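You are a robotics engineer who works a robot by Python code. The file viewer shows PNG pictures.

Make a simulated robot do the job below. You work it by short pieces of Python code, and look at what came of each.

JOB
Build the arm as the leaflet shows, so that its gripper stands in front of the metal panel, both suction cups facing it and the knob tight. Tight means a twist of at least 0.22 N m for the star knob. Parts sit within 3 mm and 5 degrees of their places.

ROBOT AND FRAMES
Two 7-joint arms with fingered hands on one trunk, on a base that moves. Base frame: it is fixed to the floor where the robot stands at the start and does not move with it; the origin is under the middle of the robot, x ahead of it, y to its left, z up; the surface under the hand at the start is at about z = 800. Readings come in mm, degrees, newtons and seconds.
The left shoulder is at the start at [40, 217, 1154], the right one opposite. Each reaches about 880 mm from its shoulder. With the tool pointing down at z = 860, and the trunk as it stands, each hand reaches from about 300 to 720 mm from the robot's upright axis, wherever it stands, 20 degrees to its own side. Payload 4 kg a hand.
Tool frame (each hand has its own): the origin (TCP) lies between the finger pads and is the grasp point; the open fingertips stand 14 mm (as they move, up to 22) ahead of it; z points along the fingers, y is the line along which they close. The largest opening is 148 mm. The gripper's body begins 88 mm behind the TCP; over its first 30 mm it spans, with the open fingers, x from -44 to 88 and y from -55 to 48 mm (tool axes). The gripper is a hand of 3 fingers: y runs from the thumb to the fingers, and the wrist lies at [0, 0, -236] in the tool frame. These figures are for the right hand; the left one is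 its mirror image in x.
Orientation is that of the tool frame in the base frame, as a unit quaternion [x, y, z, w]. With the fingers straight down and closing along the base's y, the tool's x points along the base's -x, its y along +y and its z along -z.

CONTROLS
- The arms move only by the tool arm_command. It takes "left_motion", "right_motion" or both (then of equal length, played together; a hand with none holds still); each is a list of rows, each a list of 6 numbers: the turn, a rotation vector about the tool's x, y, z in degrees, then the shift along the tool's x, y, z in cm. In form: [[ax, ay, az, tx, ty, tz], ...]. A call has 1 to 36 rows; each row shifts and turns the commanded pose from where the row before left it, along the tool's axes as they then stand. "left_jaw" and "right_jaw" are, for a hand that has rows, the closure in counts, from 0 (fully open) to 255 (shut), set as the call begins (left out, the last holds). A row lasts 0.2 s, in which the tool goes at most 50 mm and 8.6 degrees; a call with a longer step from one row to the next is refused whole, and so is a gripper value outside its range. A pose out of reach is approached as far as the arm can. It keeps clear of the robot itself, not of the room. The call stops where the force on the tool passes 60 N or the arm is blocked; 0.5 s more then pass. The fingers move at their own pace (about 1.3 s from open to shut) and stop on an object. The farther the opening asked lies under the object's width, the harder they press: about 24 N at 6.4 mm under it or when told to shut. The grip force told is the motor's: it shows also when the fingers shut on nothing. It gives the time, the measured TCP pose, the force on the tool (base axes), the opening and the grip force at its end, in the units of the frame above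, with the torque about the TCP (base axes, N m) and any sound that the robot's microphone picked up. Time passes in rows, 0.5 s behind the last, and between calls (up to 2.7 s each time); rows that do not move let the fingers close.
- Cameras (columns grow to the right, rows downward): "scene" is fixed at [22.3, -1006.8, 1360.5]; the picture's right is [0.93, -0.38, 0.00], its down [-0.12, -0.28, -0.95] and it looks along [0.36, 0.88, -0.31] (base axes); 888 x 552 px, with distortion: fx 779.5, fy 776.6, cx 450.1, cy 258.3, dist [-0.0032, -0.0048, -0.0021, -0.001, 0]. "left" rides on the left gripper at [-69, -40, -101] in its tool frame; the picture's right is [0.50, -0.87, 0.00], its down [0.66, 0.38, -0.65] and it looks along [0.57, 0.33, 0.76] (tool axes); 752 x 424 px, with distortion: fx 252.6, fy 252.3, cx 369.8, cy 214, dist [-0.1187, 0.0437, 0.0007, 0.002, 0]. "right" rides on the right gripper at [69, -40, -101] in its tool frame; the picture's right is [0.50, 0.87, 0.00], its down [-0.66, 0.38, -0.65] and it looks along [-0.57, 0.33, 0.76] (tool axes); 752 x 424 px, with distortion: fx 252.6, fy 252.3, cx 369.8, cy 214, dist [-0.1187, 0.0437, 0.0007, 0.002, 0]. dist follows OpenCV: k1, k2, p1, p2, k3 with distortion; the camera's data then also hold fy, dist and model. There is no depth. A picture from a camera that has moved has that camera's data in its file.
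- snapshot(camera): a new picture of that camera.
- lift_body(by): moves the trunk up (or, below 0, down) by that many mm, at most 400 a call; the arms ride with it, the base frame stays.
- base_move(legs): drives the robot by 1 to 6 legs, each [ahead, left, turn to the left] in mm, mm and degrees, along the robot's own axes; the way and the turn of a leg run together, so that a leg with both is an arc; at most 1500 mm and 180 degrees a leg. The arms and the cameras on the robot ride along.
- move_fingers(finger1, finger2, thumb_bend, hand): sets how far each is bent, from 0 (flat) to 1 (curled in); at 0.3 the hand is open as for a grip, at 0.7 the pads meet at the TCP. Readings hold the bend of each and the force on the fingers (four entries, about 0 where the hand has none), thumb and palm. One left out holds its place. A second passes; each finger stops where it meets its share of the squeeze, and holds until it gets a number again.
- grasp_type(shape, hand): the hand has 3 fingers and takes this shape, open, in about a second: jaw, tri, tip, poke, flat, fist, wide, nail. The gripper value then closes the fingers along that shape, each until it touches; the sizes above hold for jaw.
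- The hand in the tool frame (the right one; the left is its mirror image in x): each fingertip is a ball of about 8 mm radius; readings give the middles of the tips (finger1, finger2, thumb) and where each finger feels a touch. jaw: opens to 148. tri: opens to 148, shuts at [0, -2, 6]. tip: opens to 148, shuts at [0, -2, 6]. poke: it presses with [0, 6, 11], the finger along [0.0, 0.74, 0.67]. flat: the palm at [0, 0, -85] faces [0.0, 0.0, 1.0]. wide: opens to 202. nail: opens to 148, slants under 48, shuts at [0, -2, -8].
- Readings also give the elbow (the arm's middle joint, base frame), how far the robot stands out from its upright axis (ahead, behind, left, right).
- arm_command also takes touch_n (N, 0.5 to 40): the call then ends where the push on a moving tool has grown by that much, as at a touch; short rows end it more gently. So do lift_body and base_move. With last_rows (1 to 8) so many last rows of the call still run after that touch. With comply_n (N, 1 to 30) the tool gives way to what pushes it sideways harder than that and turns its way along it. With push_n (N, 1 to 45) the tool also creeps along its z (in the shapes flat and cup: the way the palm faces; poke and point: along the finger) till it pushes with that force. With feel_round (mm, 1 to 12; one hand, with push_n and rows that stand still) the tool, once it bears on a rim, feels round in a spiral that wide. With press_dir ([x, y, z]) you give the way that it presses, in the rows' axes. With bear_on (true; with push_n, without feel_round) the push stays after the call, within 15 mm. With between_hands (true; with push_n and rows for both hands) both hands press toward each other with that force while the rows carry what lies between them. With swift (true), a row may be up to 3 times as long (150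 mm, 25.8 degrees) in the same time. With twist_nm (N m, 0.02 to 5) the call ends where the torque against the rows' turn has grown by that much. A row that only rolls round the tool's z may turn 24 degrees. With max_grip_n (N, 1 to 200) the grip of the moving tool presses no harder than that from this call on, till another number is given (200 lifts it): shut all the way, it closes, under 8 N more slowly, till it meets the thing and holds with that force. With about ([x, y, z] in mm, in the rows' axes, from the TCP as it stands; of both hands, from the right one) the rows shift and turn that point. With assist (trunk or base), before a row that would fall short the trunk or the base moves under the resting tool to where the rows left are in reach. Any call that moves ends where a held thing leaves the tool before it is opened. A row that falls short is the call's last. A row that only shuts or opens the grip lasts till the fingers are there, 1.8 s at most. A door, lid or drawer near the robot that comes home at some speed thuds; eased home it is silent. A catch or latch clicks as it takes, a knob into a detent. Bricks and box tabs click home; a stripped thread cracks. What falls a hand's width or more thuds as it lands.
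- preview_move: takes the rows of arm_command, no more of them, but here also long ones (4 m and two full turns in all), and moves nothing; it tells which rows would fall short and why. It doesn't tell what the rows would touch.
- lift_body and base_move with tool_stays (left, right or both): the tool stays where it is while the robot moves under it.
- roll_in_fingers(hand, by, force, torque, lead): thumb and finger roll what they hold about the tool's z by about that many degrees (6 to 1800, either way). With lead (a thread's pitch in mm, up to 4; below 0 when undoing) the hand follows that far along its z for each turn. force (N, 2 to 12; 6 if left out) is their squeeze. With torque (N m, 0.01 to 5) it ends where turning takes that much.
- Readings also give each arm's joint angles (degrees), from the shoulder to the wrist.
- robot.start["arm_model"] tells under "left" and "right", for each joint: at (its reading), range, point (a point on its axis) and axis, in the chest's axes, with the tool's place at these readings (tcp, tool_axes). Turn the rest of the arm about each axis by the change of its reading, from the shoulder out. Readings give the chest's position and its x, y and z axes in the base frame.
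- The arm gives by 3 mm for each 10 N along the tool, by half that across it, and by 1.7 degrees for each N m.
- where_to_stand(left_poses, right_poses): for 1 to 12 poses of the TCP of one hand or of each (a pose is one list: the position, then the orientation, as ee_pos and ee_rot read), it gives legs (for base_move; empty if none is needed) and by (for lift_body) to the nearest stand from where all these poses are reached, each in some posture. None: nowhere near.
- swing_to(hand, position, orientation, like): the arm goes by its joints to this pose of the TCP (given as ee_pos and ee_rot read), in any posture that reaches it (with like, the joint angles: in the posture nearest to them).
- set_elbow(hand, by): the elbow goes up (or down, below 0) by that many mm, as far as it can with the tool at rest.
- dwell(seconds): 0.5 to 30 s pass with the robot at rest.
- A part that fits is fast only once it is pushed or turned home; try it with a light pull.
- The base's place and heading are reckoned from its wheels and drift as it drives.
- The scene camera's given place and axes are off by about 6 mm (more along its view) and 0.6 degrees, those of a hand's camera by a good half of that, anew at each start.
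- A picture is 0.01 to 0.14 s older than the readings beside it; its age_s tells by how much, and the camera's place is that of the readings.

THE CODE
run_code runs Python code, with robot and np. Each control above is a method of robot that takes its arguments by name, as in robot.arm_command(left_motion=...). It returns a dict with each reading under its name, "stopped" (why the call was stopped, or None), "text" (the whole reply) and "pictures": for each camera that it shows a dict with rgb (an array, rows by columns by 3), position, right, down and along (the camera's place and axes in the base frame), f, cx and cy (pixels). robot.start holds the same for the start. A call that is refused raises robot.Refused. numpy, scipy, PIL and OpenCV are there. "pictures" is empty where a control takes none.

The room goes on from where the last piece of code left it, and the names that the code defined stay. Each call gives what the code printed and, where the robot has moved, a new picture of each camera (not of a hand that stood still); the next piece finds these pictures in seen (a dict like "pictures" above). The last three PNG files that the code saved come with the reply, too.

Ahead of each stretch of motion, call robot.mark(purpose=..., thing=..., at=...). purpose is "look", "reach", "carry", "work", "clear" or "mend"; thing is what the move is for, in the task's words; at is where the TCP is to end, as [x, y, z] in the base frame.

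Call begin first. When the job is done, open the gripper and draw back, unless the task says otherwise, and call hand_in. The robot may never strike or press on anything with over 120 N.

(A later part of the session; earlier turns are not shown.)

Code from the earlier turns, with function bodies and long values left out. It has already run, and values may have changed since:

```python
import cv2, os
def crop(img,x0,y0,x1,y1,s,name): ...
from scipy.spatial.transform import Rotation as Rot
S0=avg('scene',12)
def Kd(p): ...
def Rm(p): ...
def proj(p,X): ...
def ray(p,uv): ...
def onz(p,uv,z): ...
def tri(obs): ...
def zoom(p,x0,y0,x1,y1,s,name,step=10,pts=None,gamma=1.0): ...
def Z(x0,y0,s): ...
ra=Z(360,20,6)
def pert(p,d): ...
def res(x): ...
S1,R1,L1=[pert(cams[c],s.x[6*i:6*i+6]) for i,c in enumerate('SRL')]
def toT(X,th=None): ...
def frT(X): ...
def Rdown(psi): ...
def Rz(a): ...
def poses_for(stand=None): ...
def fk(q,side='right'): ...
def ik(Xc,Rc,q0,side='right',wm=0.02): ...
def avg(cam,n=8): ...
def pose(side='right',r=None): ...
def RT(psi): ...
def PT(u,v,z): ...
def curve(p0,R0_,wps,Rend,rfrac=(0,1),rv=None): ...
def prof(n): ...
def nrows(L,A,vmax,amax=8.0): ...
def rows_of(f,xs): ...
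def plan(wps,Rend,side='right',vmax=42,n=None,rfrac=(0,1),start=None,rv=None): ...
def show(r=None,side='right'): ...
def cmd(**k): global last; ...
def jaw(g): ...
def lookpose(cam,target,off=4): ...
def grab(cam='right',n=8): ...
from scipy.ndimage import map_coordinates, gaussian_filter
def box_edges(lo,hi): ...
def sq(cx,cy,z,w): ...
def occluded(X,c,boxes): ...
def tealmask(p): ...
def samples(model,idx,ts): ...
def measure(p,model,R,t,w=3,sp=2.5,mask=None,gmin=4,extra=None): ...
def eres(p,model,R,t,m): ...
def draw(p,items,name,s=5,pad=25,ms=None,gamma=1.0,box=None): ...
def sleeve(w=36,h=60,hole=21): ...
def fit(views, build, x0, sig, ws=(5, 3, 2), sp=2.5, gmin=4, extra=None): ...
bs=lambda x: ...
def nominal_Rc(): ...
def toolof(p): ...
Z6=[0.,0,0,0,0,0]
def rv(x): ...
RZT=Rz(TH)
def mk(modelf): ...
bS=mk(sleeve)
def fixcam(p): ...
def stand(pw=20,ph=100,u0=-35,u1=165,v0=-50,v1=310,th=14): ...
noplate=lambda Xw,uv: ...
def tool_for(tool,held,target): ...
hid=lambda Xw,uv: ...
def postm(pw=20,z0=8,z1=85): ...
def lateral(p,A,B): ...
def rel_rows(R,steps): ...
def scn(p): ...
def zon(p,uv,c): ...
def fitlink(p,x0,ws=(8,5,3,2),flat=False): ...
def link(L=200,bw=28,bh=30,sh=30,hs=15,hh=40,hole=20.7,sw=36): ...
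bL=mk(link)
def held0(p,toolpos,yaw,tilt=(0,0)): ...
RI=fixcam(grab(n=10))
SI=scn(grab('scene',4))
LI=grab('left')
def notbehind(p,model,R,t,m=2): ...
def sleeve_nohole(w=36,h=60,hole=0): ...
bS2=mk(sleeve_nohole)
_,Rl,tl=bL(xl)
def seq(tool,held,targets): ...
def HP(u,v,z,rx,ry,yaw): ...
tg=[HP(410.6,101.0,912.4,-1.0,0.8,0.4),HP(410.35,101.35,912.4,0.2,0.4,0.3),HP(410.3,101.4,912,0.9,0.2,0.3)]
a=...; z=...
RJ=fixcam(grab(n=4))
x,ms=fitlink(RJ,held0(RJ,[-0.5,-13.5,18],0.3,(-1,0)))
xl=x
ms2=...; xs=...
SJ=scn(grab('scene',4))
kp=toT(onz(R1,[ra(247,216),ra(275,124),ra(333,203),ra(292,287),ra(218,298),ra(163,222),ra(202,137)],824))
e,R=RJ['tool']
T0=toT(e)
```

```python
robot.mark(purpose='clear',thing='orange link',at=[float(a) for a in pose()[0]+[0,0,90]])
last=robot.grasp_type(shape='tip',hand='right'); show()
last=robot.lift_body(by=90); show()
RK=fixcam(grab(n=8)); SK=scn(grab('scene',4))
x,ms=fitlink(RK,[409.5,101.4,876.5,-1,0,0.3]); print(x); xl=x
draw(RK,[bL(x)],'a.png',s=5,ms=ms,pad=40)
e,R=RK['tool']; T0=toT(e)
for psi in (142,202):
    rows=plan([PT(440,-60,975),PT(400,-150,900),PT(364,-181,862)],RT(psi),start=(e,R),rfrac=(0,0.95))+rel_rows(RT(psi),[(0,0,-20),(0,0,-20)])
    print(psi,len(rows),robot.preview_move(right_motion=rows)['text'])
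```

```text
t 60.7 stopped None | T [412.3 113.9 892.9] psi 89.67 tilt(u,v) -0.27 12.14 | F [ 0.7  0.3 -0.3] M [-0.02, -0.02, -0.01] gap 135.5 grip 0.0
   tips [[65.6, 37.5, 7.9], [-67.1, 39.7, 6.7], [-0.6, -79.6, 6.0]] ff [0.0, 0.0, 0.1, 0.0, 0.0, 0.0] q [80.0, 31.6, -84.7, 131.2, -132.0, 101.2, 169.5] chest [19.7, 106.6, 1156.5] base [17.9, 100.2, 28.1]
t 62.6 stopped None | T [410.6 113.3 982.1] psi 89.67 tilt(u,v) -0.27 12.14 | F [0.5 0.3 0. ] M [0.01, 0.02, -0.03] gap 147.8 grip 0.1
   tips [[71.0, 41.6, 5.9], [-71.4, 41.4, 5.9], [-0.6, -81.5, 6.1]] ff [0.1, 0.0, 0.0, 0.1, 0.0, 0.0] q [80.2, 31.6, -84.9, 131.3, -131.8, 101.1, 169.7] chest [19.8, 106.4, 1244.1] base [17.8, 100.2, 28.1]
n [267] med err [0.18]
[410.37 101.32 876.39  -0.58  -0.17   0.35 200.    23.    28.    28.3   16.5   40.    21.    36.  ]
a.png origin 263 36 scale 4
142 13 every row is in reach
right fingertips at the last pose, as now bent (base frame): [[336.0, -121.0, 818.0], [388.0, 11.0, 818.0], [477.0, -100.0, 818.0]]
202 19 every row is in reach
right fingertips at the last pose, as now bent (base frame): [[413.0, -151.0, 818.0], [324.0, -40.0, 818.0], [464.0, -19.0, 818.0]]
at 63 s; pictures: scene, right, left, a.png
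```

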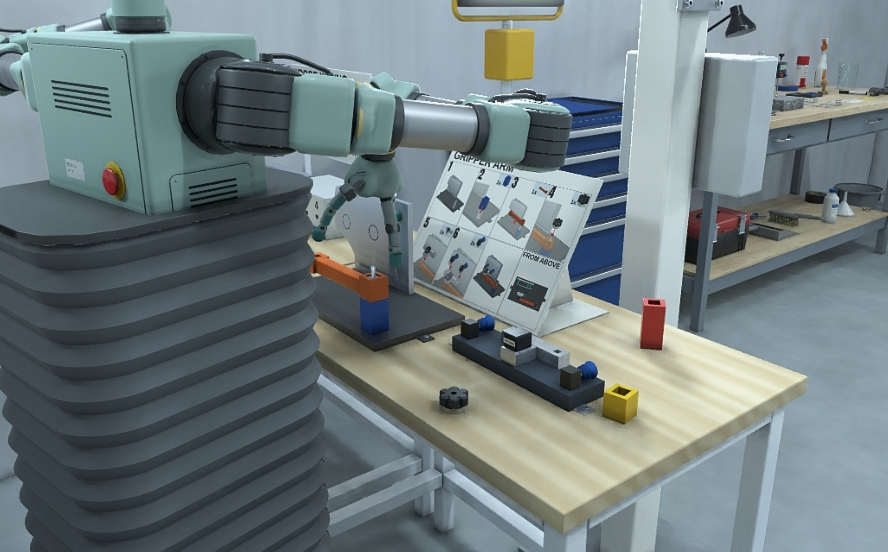

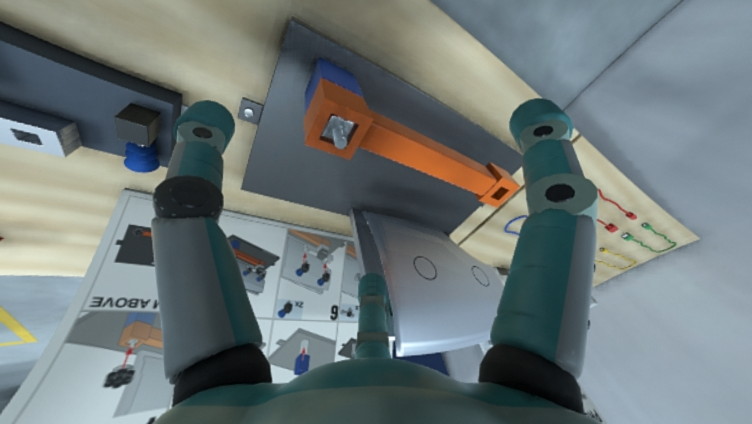

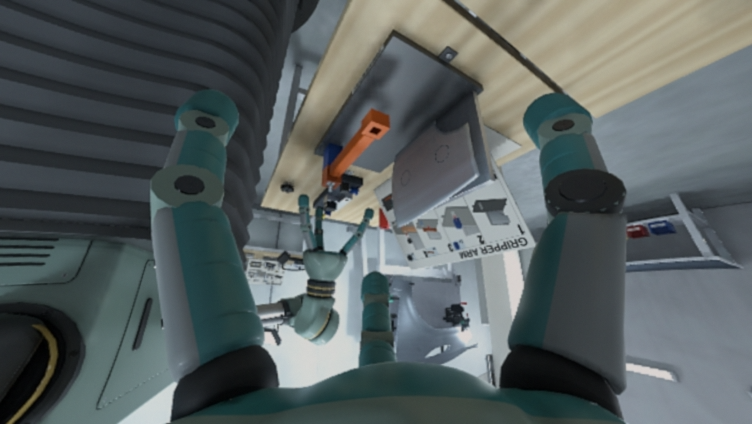

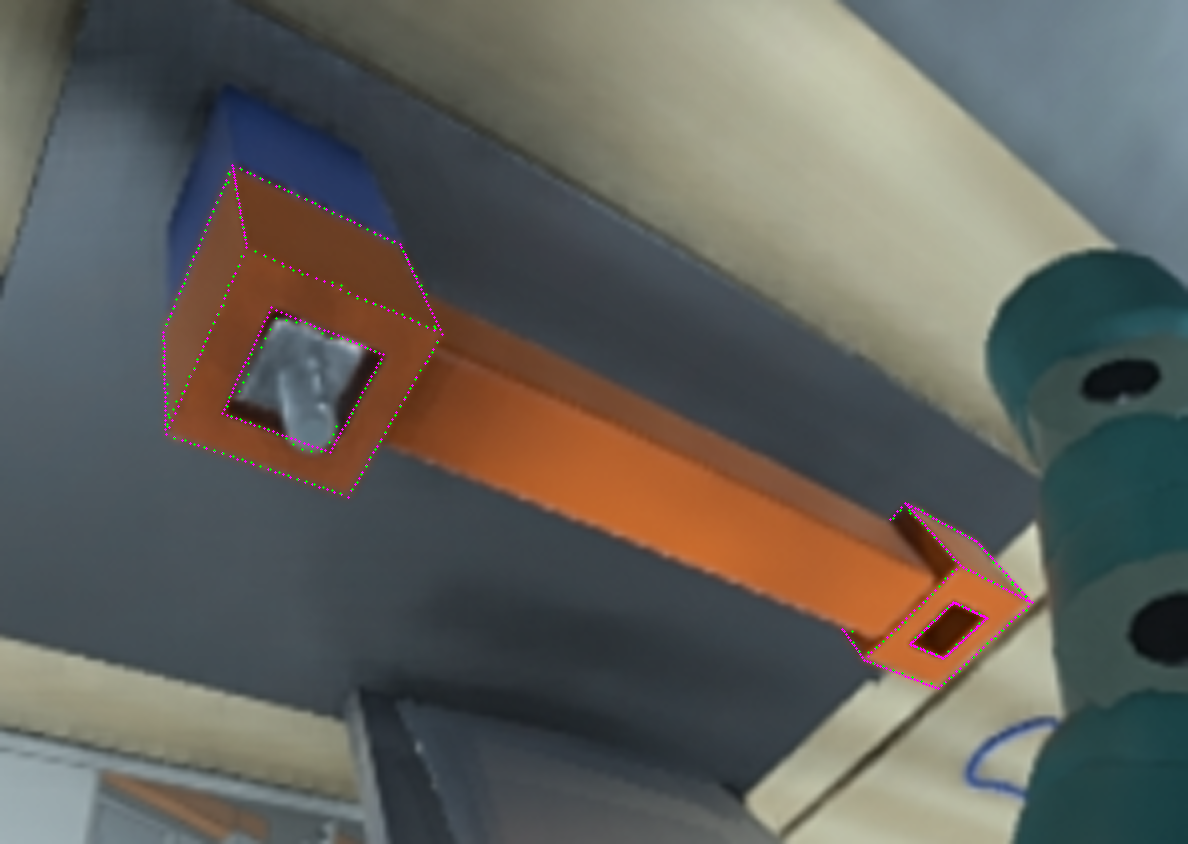

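```python
robot.mark(purpose='reach',thing='star knob',at=[float(a) for a in PT(364,-181,822)])
rows=plan([PT(440,-60,975),PT(400,-150,900),PT(364,-181,864)],RT(142),start=(e,R),rfrac=(0,0.95))
cmd(right_motion=rows,right_jaw=jaw(66))
RL=fixcam(grab(n=8))
zoom(RL,290,70,460,240,6,'a.png',gamma=0.75)
```

```text
t 65.8 stopped None | T [ 363.2 -181.5  865.2] psi 142.05 tilt(u,v) 0.10 -0.33 | F [-0.3 -0.5 -0.3] M [0.01, -0.0, 0.05] gap 65.2 grip 0.0
   tips [[35.4, 20.1, 5.2], [-34.6, 19.8, 6.2], [-0.3, -41.1, 6.4]] ff [0.0, 0.0, 0.0, 0.1, 0.0, 0.0] q [73.9, 77.3, -110.0, 141.5, -146.4, 85.3, 95.0] chest [19.2, 104.9, 1243.0] base [17.8, 100.2, 28.1]
   > right joints allow a turn about the tool's z of: [80.0, -280.0]
at 66 s; pictures: scene, right, a.png
```

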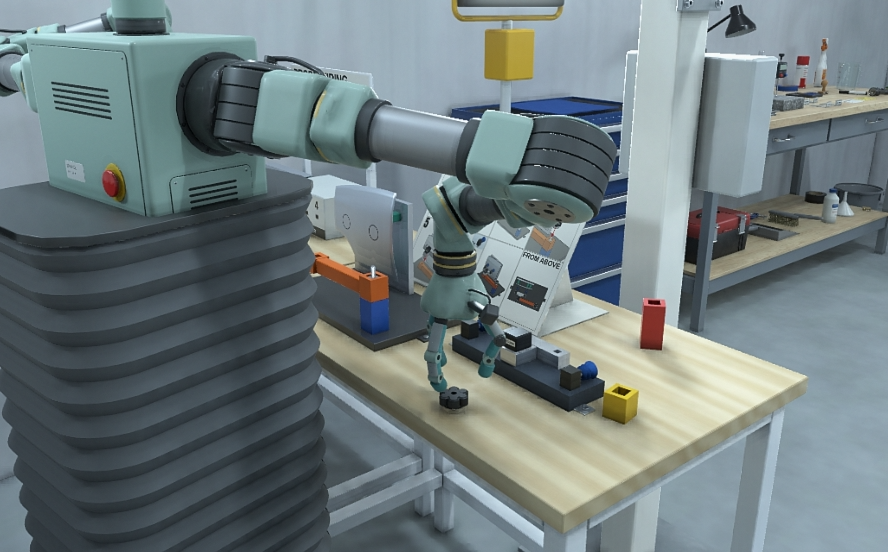

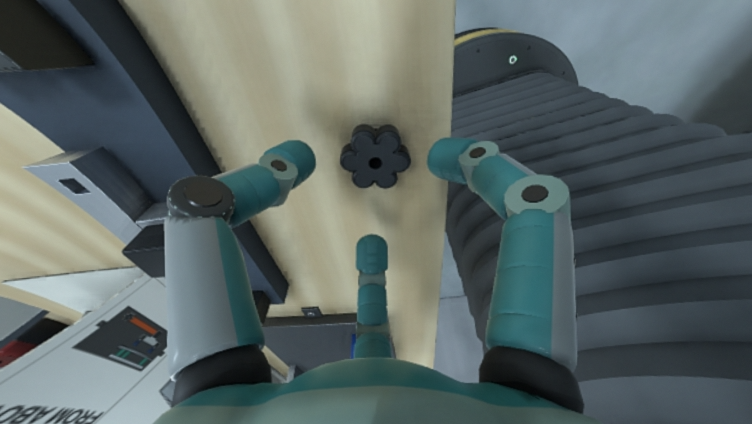

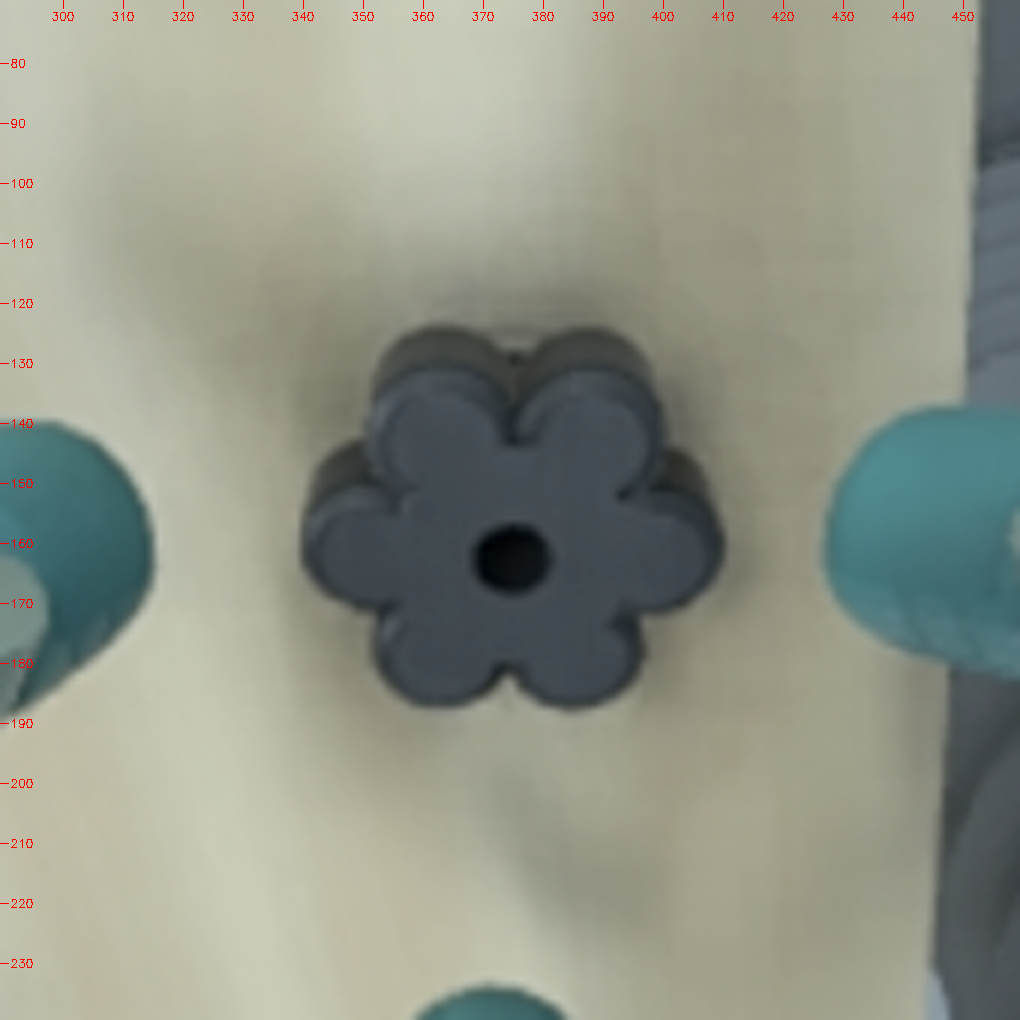

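```python
c=onz(S1,[(453.3,392.5)],823)[0]
d=ray(S1,(453.3,392.5))[0]; dh=np.r_[d[:2]/np.linalg.norm(d[:2]),0]
print('top',zon(S1,(453.3,392.5),c),'collar bottom',zon(S1,(453.3,413),c-16*dh),'lobe bottom',zon(S1,(453.3,408.3),c-23*dh))
def knob(rl=7.5,rc=15.5,rh=4.2,zf=1.0):
    E=[]
    a=np.linspace(0,2*np.pi,7)
    for k in range(6):
        t=np.radians(60*k+np.linspace(-72,72,4)); cc=rc*np.array([np.cos(np.radians(60*k)),np.sin(np.radians(60*k))])
        rr=rl/np.cos(np.radians(24))**0.6
        P=[np.r_[cc+rr*np.array([np.cos(s),np.sin(s)]),-zf] for s in t]; E+=list(zip(P[:-1],P[1:]))
    return dict(B=[],E=E)
for z in (823,825,827):
    kp=toT(onz(RL,[(374.8,162.2),(339.5,160.5),(409.7,160),(375,143.5),(374,180.5)],z)); print(z,kp[0],np.linalg.norm(kp[1]-kp[2]),np.degrees(np.arctan2(*(kp[1]-kp[2])[1::-1])),np.degrees(np.arctan2(*(kp[4]-kp[3])[1::-1])))
print(toT(RL['tool'][0]))
```

```text
top [ 362.53 -181.91  823.  ] collar bottom [ 352.69 -194.52  798.51] lobe bottom [ 348.31 -199.99  810.04]
823 [ 360.84 -181.96  823.  ] 45.65043602621878 -7.475889825444196 81.37723933921013
825 [ 360.73 -183.08  825.  ] 45.02516137445888 -7.47588982544422 81.37723933921008
827 [ 360.62 -184.2   827.  ] 44.39988672269881 -7.475889825444162 81.37723933921012
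[ 363.22 -181.    863.71]
at 66 s; pictures: none, as the robot has not moved
```

```python
tgt=PT(360.8,-182.7,823.5)
cmd(right_motion=plan([tgt+[0,0,20],tgt],RT(142),start=RL['tool'],vmax=16))
cmd(right_motion=[Z6]*5,right_jaw=255,max_grip_n=12)
RM=fixcam(grab(n=8)); print(toT(RM['tool'][0]))
zoom(RM,290,130,460,280,6,'a.png',gamma=0.75)
```

```text
t 67.1 stopped None | T [ 359.9 -182.3  825. ] psi 142.05 tilt(u,v) 0.00 0.36 | F [-0.1  0.4 -0.2] M [0.01, -0.01, -0.03] gap 65.3 grip 0.0
   tips [[35.4, 20.1, 5.2], [-34.6, 19.8, 6.2], [-0.3, -41.1, 6.4]] ff [0.0, 0.1, 0.1, 0.1, 0.0, 0.1] q [67.2, 74.8, -111.7, 136.4, -150.4, 77.9, 98.7] chest [18.4, 105.2, 1247.8] base [17.9, 100.2, 28.1]
   > right joints allow a turn about the tool's z of: [80.0, -280.0]
t 69.6 stopped None | T [ 359.9 -182.3  824.9] psi 142.05 tilt(u,v) 0.00 0.36 | F [-0.2  0.9 -0.2] M [0.03, 0.03, 0.0] gap 34.8 grip 11.7
   tips [[20.6, 10.3, 6.2], [-22.4, 12.4, 6.0], [-0.1, -25.3, 4.7]] ff [11.0, 9.9, 0.1, 0.0, 9.5, 0.1] q [67.1, 74.8, -111.7, 136.4, -150.4, 77.9, 98.7] chest [18.5, 105.2, 1247.8] base [17.9, 100.2, 28.1]
   > right_touch: [[15.6, 8.9, 6.9], [-17.5, 10.0, 4.8], [0.9, -19.4, 4.8]]
   > right joints allow a turn about the tool's z of: [80.0, -280.0]
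[ 361.33 -182.27  824.73]
at 70 s; pictures: scene, right, a.png
```

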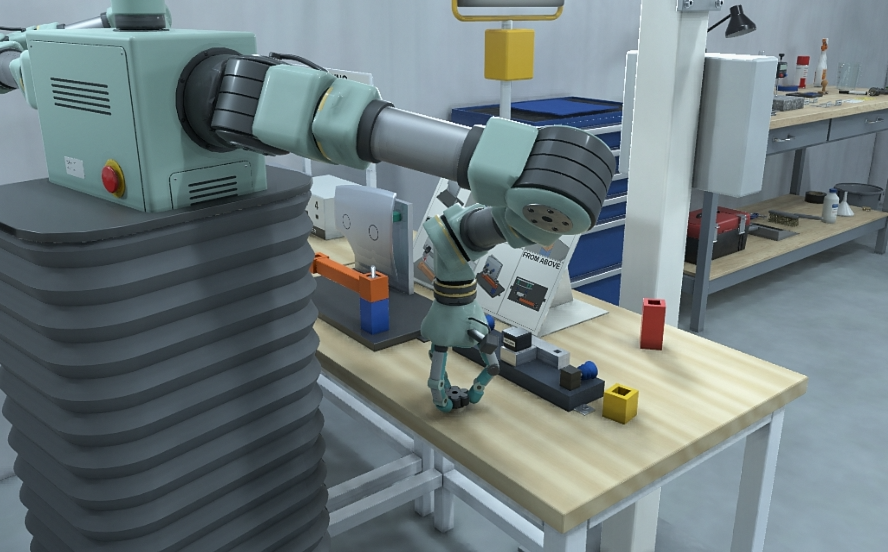

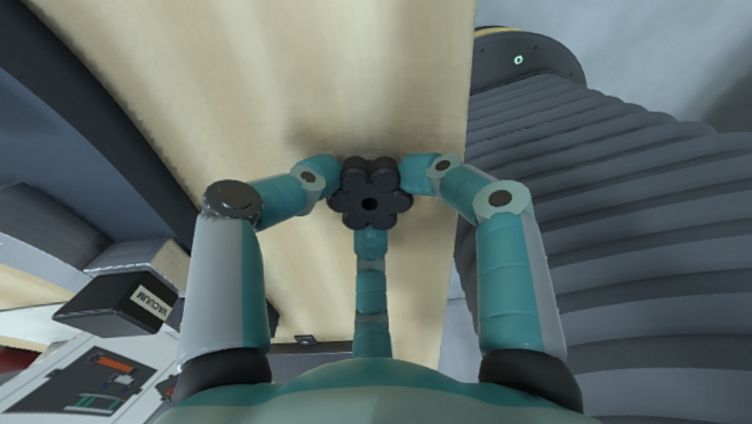

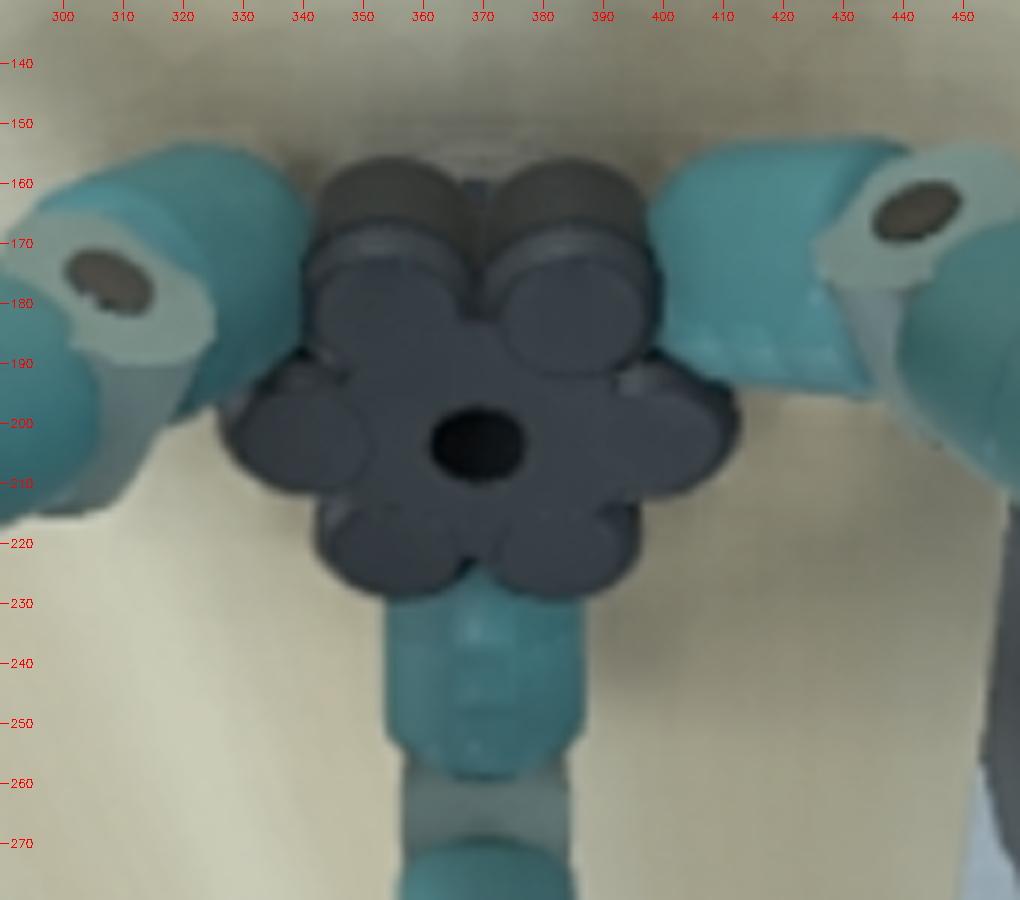

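```python
e,R=RM['tool']
robot.mark(purpose='carry',thing='star knob',at=[float(a) for a in PT(410.2,101.2,957)])
w=[PT(368,-176,868),PT(430,-40,975),PT(410.2,101.2,990),PT(410.2,101.2,970)]
rows=plan(w,RT(150),start=(e,R),vmax=36)
print(robot.preview_move(right_motion=rows)['text'].split('\n')[0])
f,L,A=curve(e,R,w,RT(150)); print(np.round([toT(f(x)[0]) for x in prof(len(rows))]))
```

```text
every row is in reach
[[ 361. -182.  825.]
 [ 363. -180.  838.]
 [ 369. -173.  865.]
 [ 380. -151.  888.]
 [ 391. -125.  908.]
 [ 403.  -99.  928.]
 [ 414.  -73.  948.]
 [ 421.  -43.  964.]
 [ 423.  -10.  975.]
 [ 421.   24.  982.]
 [ 416.   58.  985.]
 [ 412.   87.  989.]
 [ 410.  101.  980.]
 [ 410.  101.  970.]]
at 70 s; pictures: scene
```

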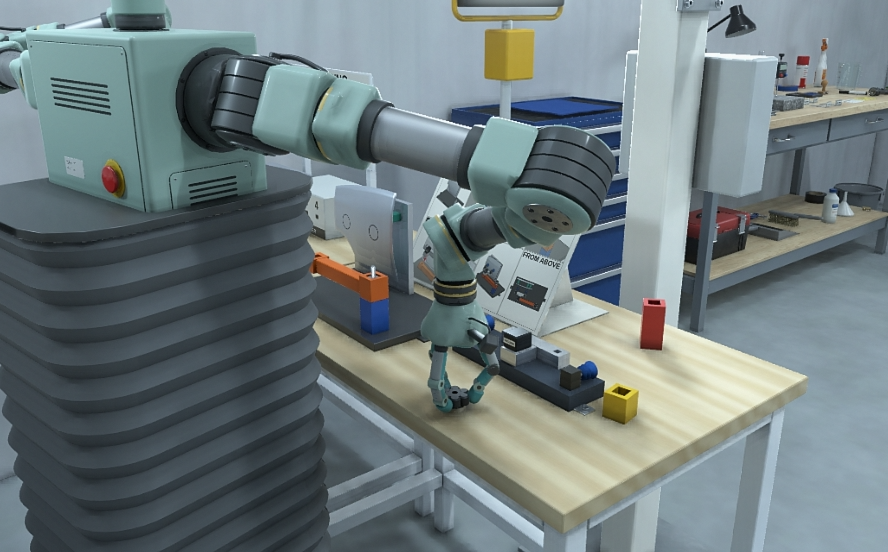

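```python
w=[PT(368,-176,868),PT(430,-40,975),PT(410.2,101.2,992),PT(410.2,101.2,974)]
cmd(right_motion=plan(w,RT(150),start=(e,R),vmax=36))
RN=fixcam(grab(n=10)); SN=scn(grab('scene',4)); LN=grab('left'); print(toT(RN['tool'][0]))
zoom(RN,290,70,460,250,6,'a.png',gamma=0.75); zoom(SN,340,215,405,315,10,'b.png',step=5); zoom(LN,295,135,385,225,10,'c.png')
```

```text
t 73.1 stopped None | T [411.2 102.  974. ] psi 149.59 tilt(u,v) 0.30 -0.13 | F [-0.1  0.3 -0.3] M [0.03, -0.04, -0.01] gap 34.6 grip 11.9
   tips [[19.1, 11.7, 5.7], [-20.1, 12.4, 4.7], [-0.1, -25.3, 4.7]] ff [11.9, 10.2, 0.0, 0.0, 9.4, 0.0] q [88.1, 25.1, -95.4, 127.0, -128.2, 104.3, 111.3] chest [19.6, 106.5, 1245.9] base [17.8, 100.2, 28.1]
   > right_touch: [[16.3, 8.7, 6.3], [-16.8, 11.3, 5.2], [0.8, -19.8, 4.7]]
   > right joints allow a turn about the tool's z of: [90.0, -300.0]
[411.41 101.07 972.38]
at 73 s; pictures: scene, right, a.png, b.png, c.png
```

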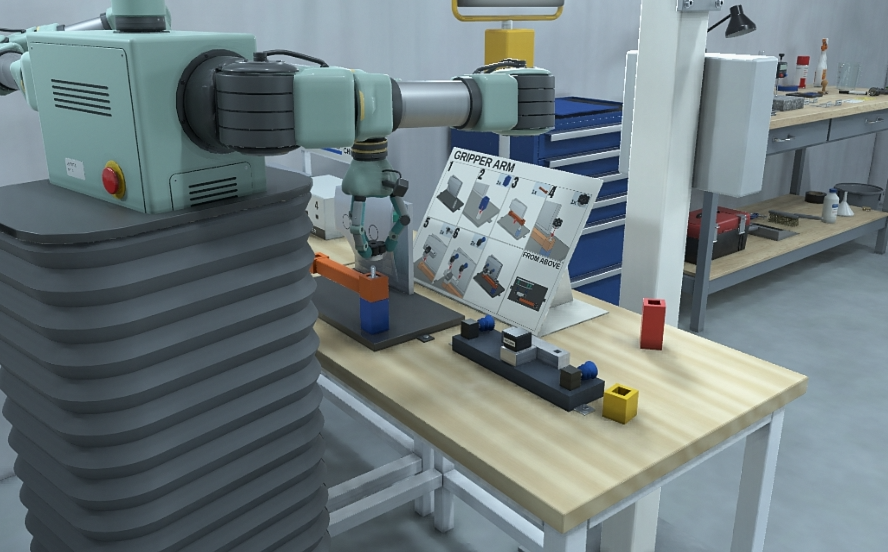

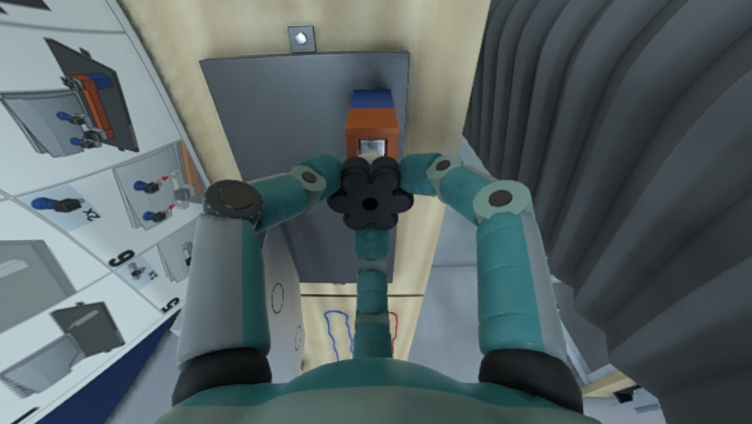

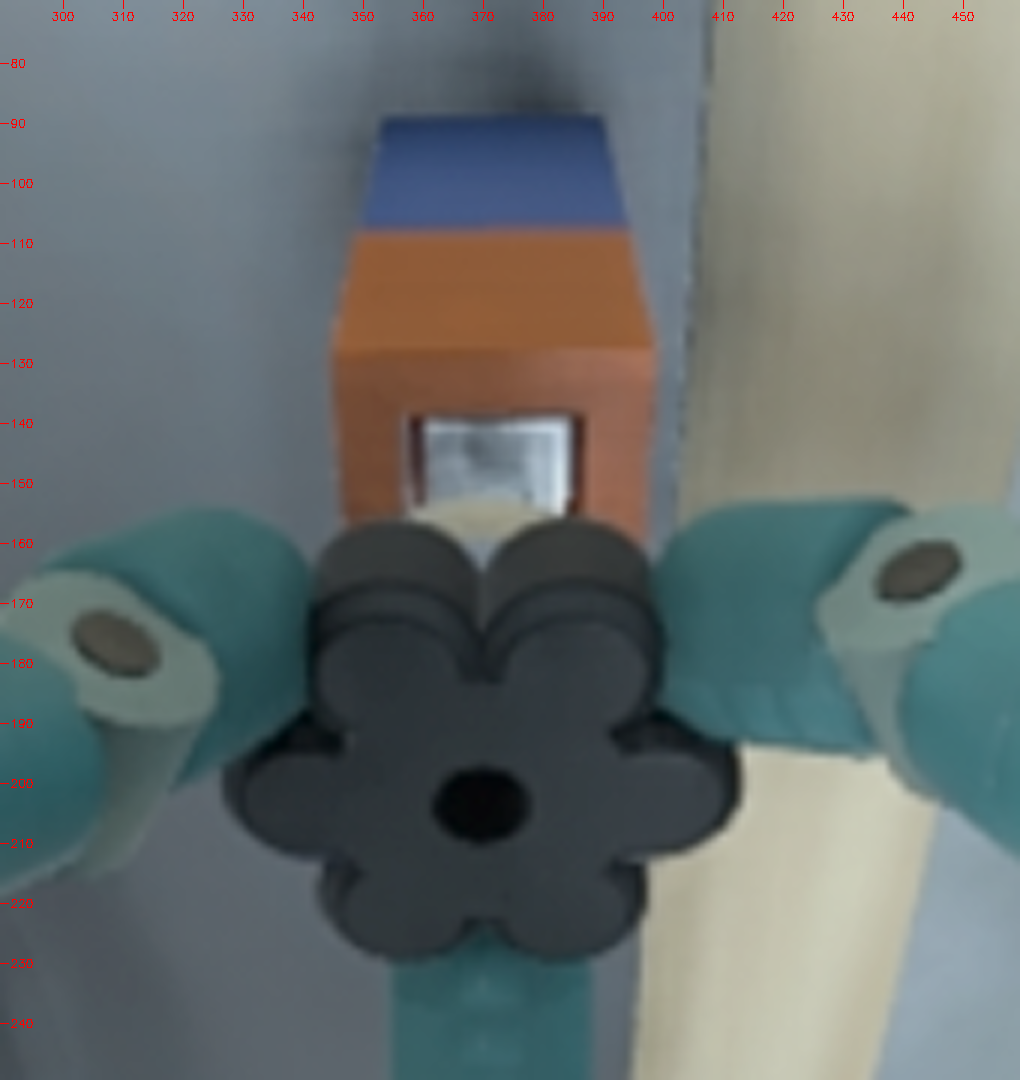

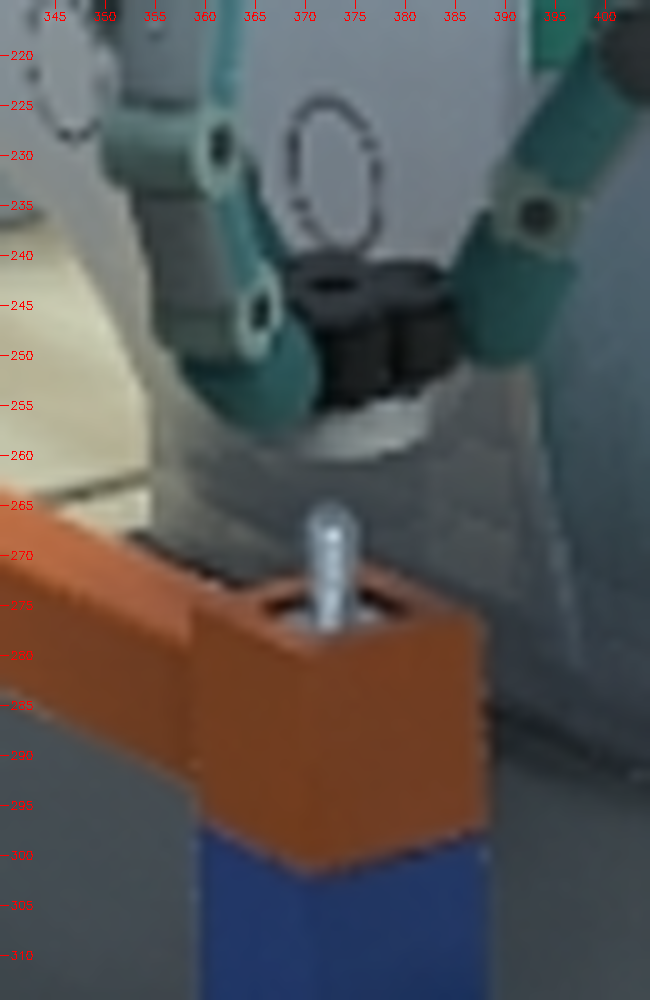

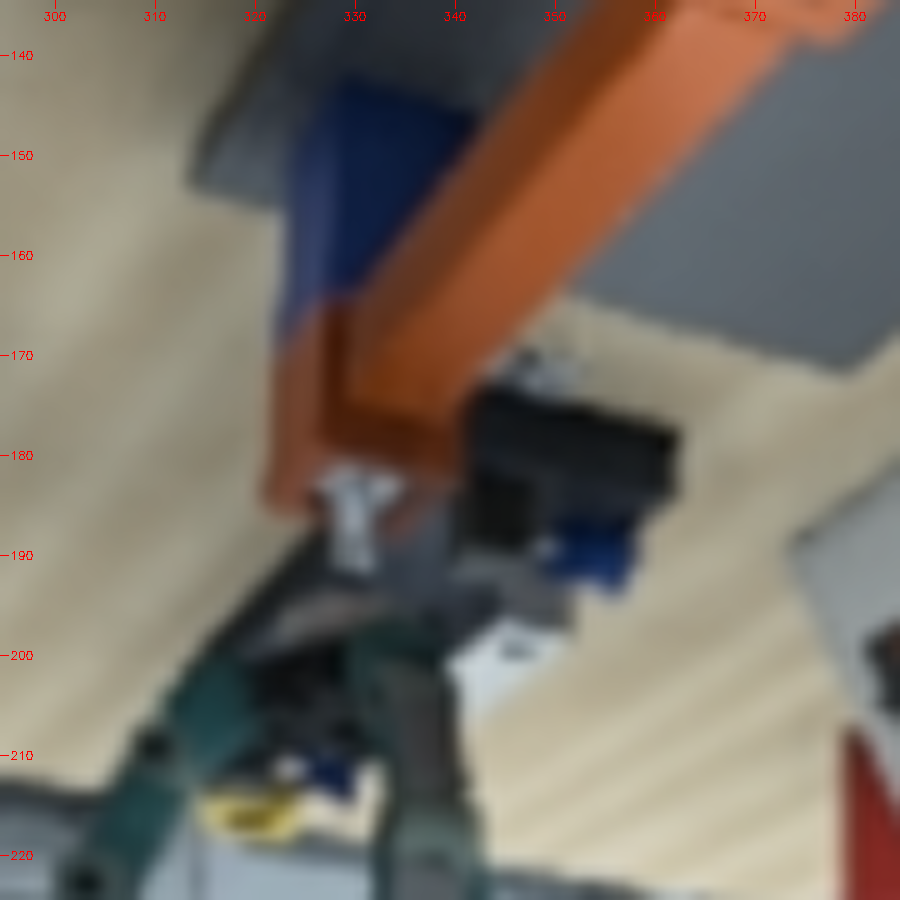

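```python
kn=lambda X,uv:(uv[:,1]<152)
xh,ms=fit([RN],bS,[410.3,101.3,876.4,-0.5,0,0.3,36,40,20.9],[5,5,2,0.3,0.3,1,0.01,0.01,0.01],ws=(3,2,1.5),extra=kn); print(xh)
e,R=RN['tool']; T0=toT(e)
kc=toT(onz(RN,[(369.6,203.3)],T0[2]-0.2)); print('knob top',kc,'in tool',R.T@(frT(kc)-e))
kp=toT(onz(RN,[(326.2,199.5),(413,198.5)],T0[2]-2.2)); print(np.linalg.norm(kp[0]-kp[1]),kp.mean(0))
draw(RN,[bS(xh)],'a.png',s=8,ms=ms)
print('scene',zon(S1,(372.9,243),PT(410,101,0)),zon(S1,(372.7,266),PT(410,101,0)),zon(S1,(373,257.5),PT(410,101,0)))
print('left',zon(LN,(329.8,191),PT(410,101,0)),zon(LN,(328,197),PT(410,101,0)))
```

```text
n [90] med err [0.13]
[411.23 100.3  875.71  -0.56  -0.15   0.21  36.    40.    20.9 ]
knob top [412.54 101.87 972.18] in tool [-1.26 -0.57  0.2 ]
46.71075324795231 [412.61 100.47 970.18]
a.png origin 319 82 scale 8
scene [411.52 100.04 971.87] [410.23 100.86 930.71] [411.03 100.35 946.01]
left [412.36 101.85 927.24] [409.34 100.77 942.64]
at 73 s; pictures: a.png
```

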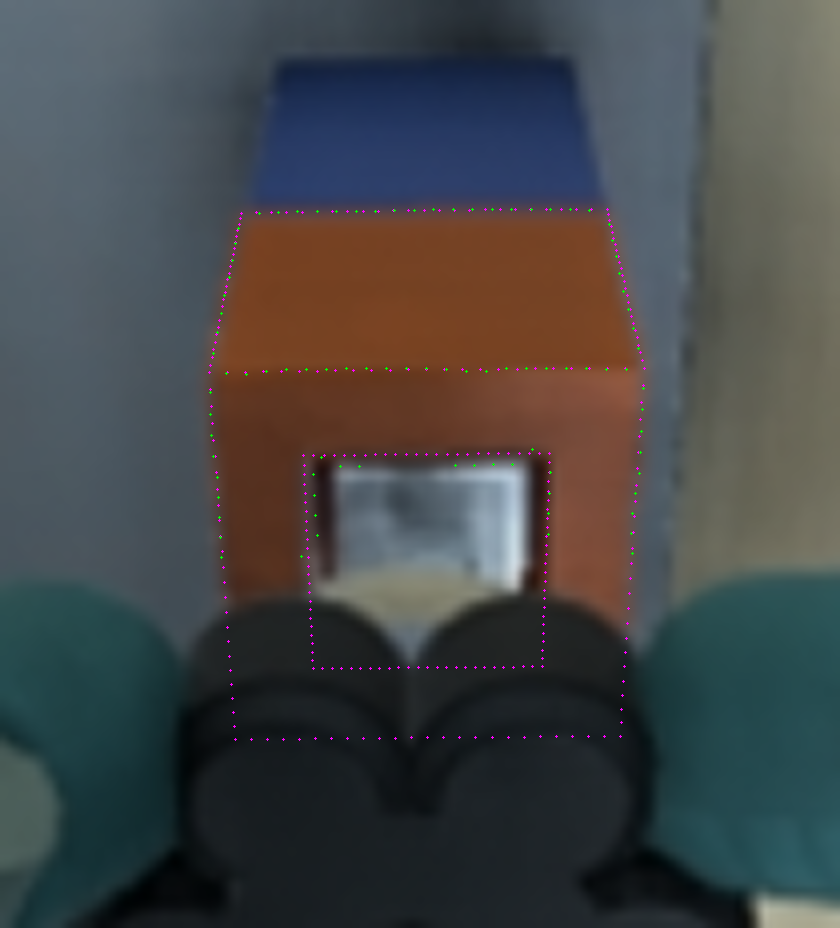

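```python
e,R=RN['tool']; Rg=RT(149.6)
p1=e+PT(-1.4,0,-8)
f,L,A=curve(e,R,[p1],Rg)
rows=rows_of(f,[0,0.5,1])+rel_rows(Rg,[(0,0,-2.5)]*2+[(0,0,-2)]*11)
cmd(right_motion=rows,touch_n=3)
RO=fixcam(grab(n=6)); SO=scn(grab('scene',4)); print(toT(RO['tool'][0]))
zoom(SO,340,215,405,315,10,'b.png',step=5)
```

```text
t 75.1 stopped stopped in row 8 (right hand): the force on the tool changed by as much as was asked; the commanded pose now lies on the row's line, as far along as the tool got | T [408.9 100.7 958.6] psi 149.75 tilt(u,v) -0.38 -0.28 | F [-0.3 -0.6  0.6] M [-0.01, 0.0, 0.0] gap 35.0 grip 12.3
   tips [[21.2, 11.2, 5.6], [-20.8, 13.3, 5.1], [-0.6, -23.4, 5.6]] ff [13.1, 11.0, 0.1, 0.0, 10.1, 0.1] q [86.4, 25.1, -96.4, 126.4, -129.4, 103.4, 111.3] chest [19.6, 106.2, 1245.9] base [17.8, 100.2, 28.1]
   > right_touch: [[16.0, 9.8, 6.4], [-15.9, 11.5, 4.9], [0.6, -20.0, 4.9]]
   > right joints allow a turn about the tool's z of: [90.0, -300.0]
   > stopped in row 8 (right hand): the force on the tool changed by as much as was asked; the commanded pose now lies on the row's line, as far along as the tool got
[408.26 100.57 958.75]
at 75 s; pictures: scene, right, b.png
```

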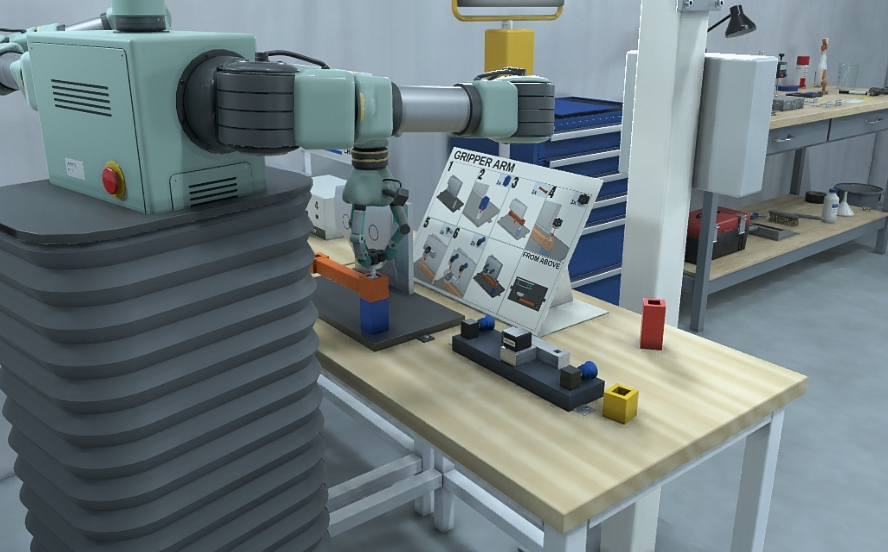

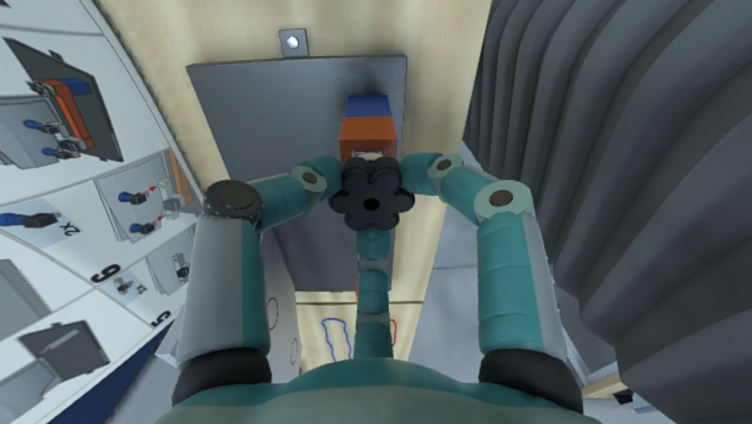

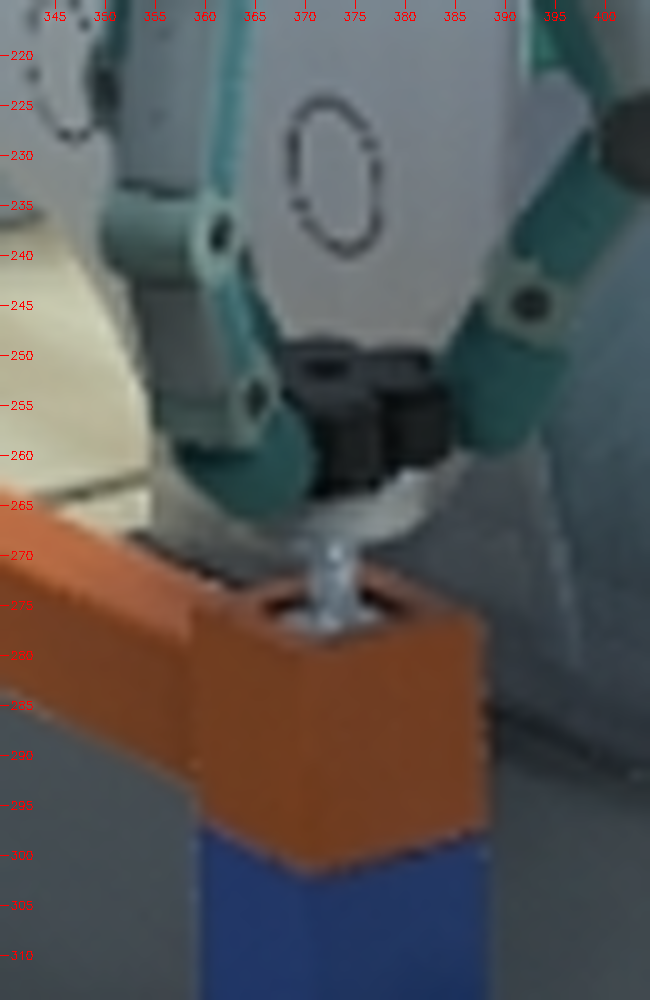

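```python
def knobpos(p,name='a.png'):
    g=gaussian_filter(p['rgb'].astype(float).mean(2),0.7); y0,y1,x0,x1=188,222,352,392
    sub=g[y0:y1,x0:x1]; lo=sub.min(); med=np.median(sub); m=(sub<(lo+med)/2).astype(np.uint8)
    n,lab,st,cen=cv2.connectedComponentsWithStats(m); k=lab[np.unravel_index(gaussian_filter(sub,3).argmin(),sub.shape)]
    return cen[k]+[x0,y0],st[k]
print(knobpos(RM),knobpos(RN),knobpos(RO))
RO=fixcam(grab(n=10))
xh,ms=fit([RO],bS,[410.3,101.3,876.4,-0.5,0,0.3,36,40,20.9],[5,5,2,0.3,0.3,1,0.01,0.01,0.01],ws=(3,2,1.5),extra=lambda X,uv:uv[:,1]<149); print(xh)
e,R=RO['tool']; T0=toT(e)
print('knob top',toT(onz(RO,[knobpos(RO)[0]],T0[2]+1.3)))
zoom(RO,290,80,460,250,6,'a.png',gamma=0.7)
LO=grab('left'); zoom(LO,295,135,385,225,10,'c.png')
```

```text
(array([369.03, 203.54]), array([ 10,  10,  15,  12, 153], dtype=int32)) (array([369.68, 203.75]), array([ 10,  10,  16,  13, 160], dtype=int32)) (array([371.19, 204.01]), array([ 12,  10,  16,  13, 159], dtype=int32))
n [66] med err [0.14]
[410.06 101.3  876.6   -0.5   -0.12   0.18  36.    40.    20.9 ]
knob top [408.55 100.65 960.05]
at 75 s; pictures: a.png, c.png
```

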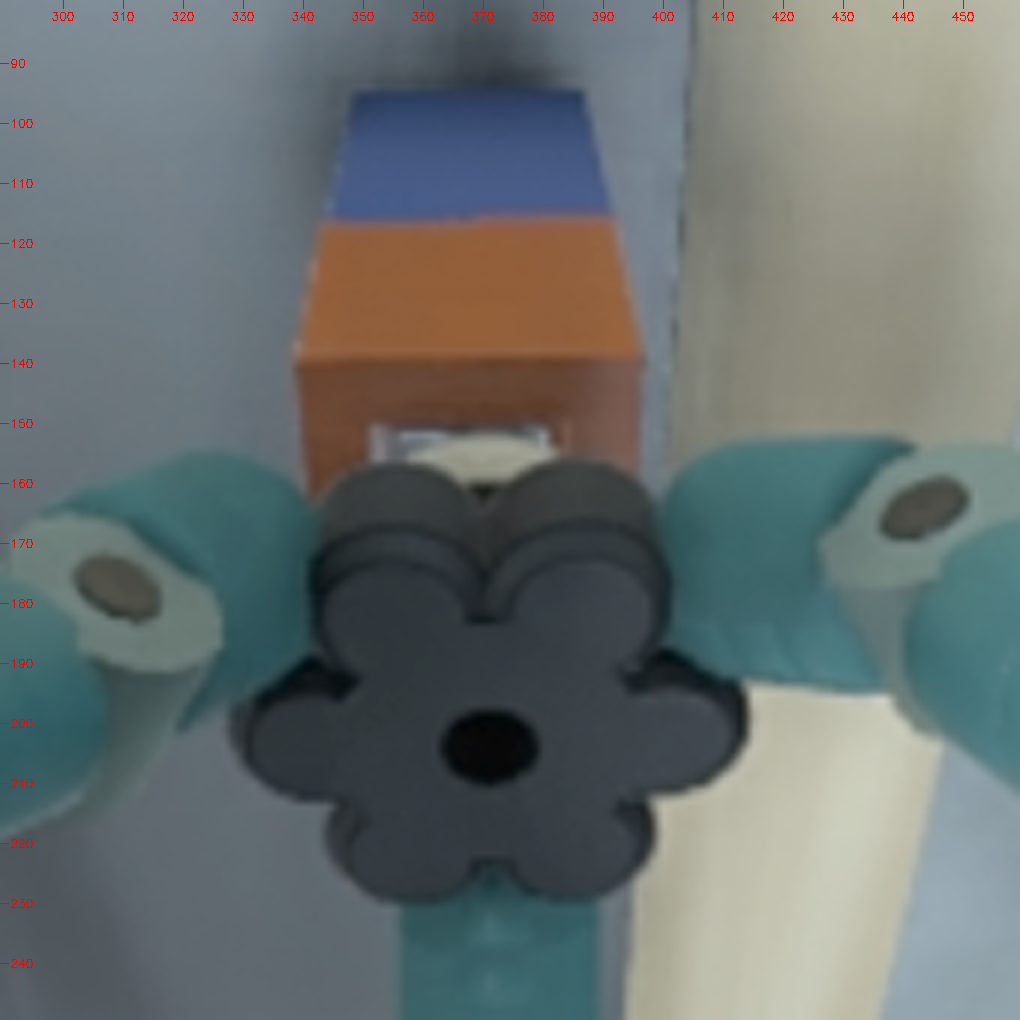

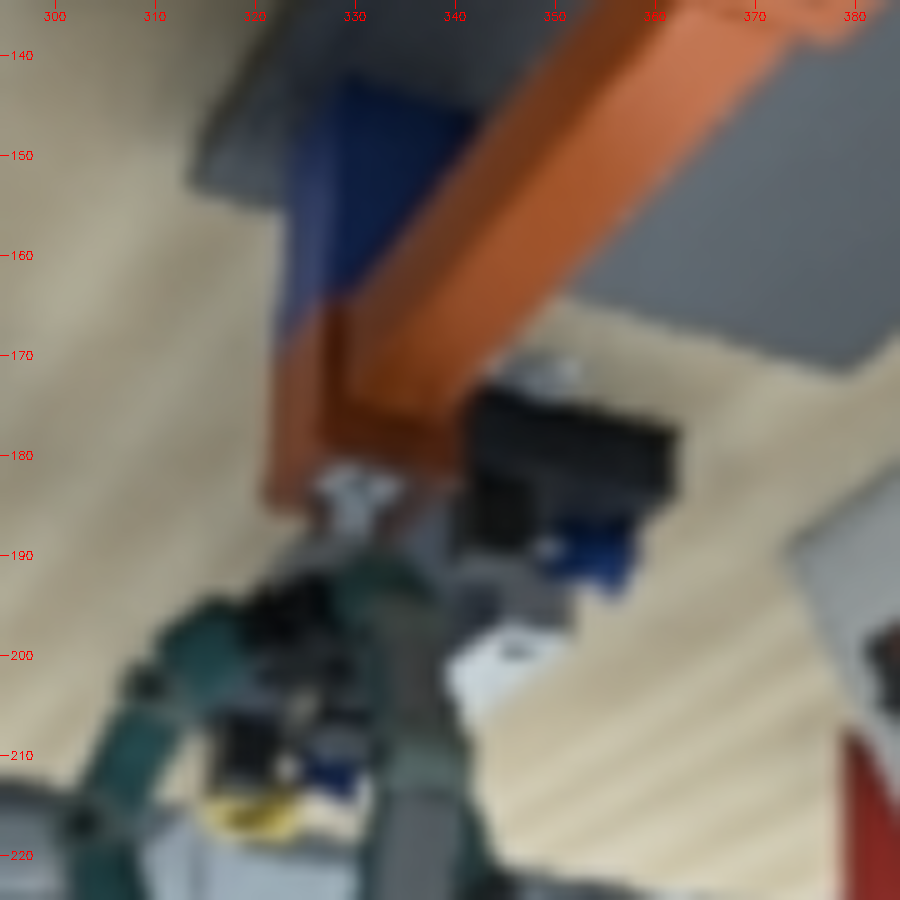

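```python
e,R=RO['tool']
robot.mark(purpose='work',thing='star knob',at=[float(a) for a in PT(410,101.3,941)])
cmd(right_motion=rel_rows(R,[(0.6,0.3,0),(0.6,0.3,0)])+[Z6]*3,push_n=4)
def knobcheck(n=8):
    global RO,SO
    RO=fixcam(grab(n=n)); SO=scn(grab('scene',4))
    xh,ms=fit([RO],bS,[410.3,101.3,876.4,-0.5,0,0.3,36,40,20.9],[5,5,2,0.3,0.3,1,0.01,0.01,0.01],ws=(3,2,1.5),extra=lambda X,uv:uv[:,1]<149); print(xh[:6])
    e,R=RO['tool']; T0=toT(e); k=knobpos(RO)[0]
    print('tool',T0,'hole px',k,'knob top',toT(onz(RO,[k],T0[2]+1.3)))
    zoom(RO,290,80,460,250,6,'a.png',gamma=0.7); zoom(SO,340,225,405,305,10,'b.png',step=5)
knobcheck()
```

```text
t 76.5 stopped None | T [409.7 100.  954.8] psi 149.75 tilt(u,v) -0.38 -0.28 | F [ 0.1 -0.7 -1.2] M [-0.01, -0.02, 0.0] gap 35.0 grip 11.9
   tips [[21.2, 11.2, 5.6], [-20.2, 13.3, 5.9], [-0.6, -23.4, 5.6]] ff [12.8, 11.0, 0.1, 0.0, 10.0, 0.0] q [85.9, 25.0, -96.7, 126.1, -129.8, 103.1, 111.3] chest [19.7, 106.3, 1245.9] base [17.8, 100.2, 28.1]
   > right_touch: [[16.0, 8.8, 5.8], [-16.0, 12.1, 4.6], [1.3, -20.1, 4.1]]
   > right joints allow a turn about the tool's z of: [90.0, -300.0]
n [66] med err [0.06]
[410.93 100.32 875.54  -0.73   0.01  -0.2 ]
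tool [409.5  100.84 953.78] hole px [370.99 203.89] knob top [409.9  100.84 955.08]
at 76 s; pictures: scene, right, a.png, b.png
```

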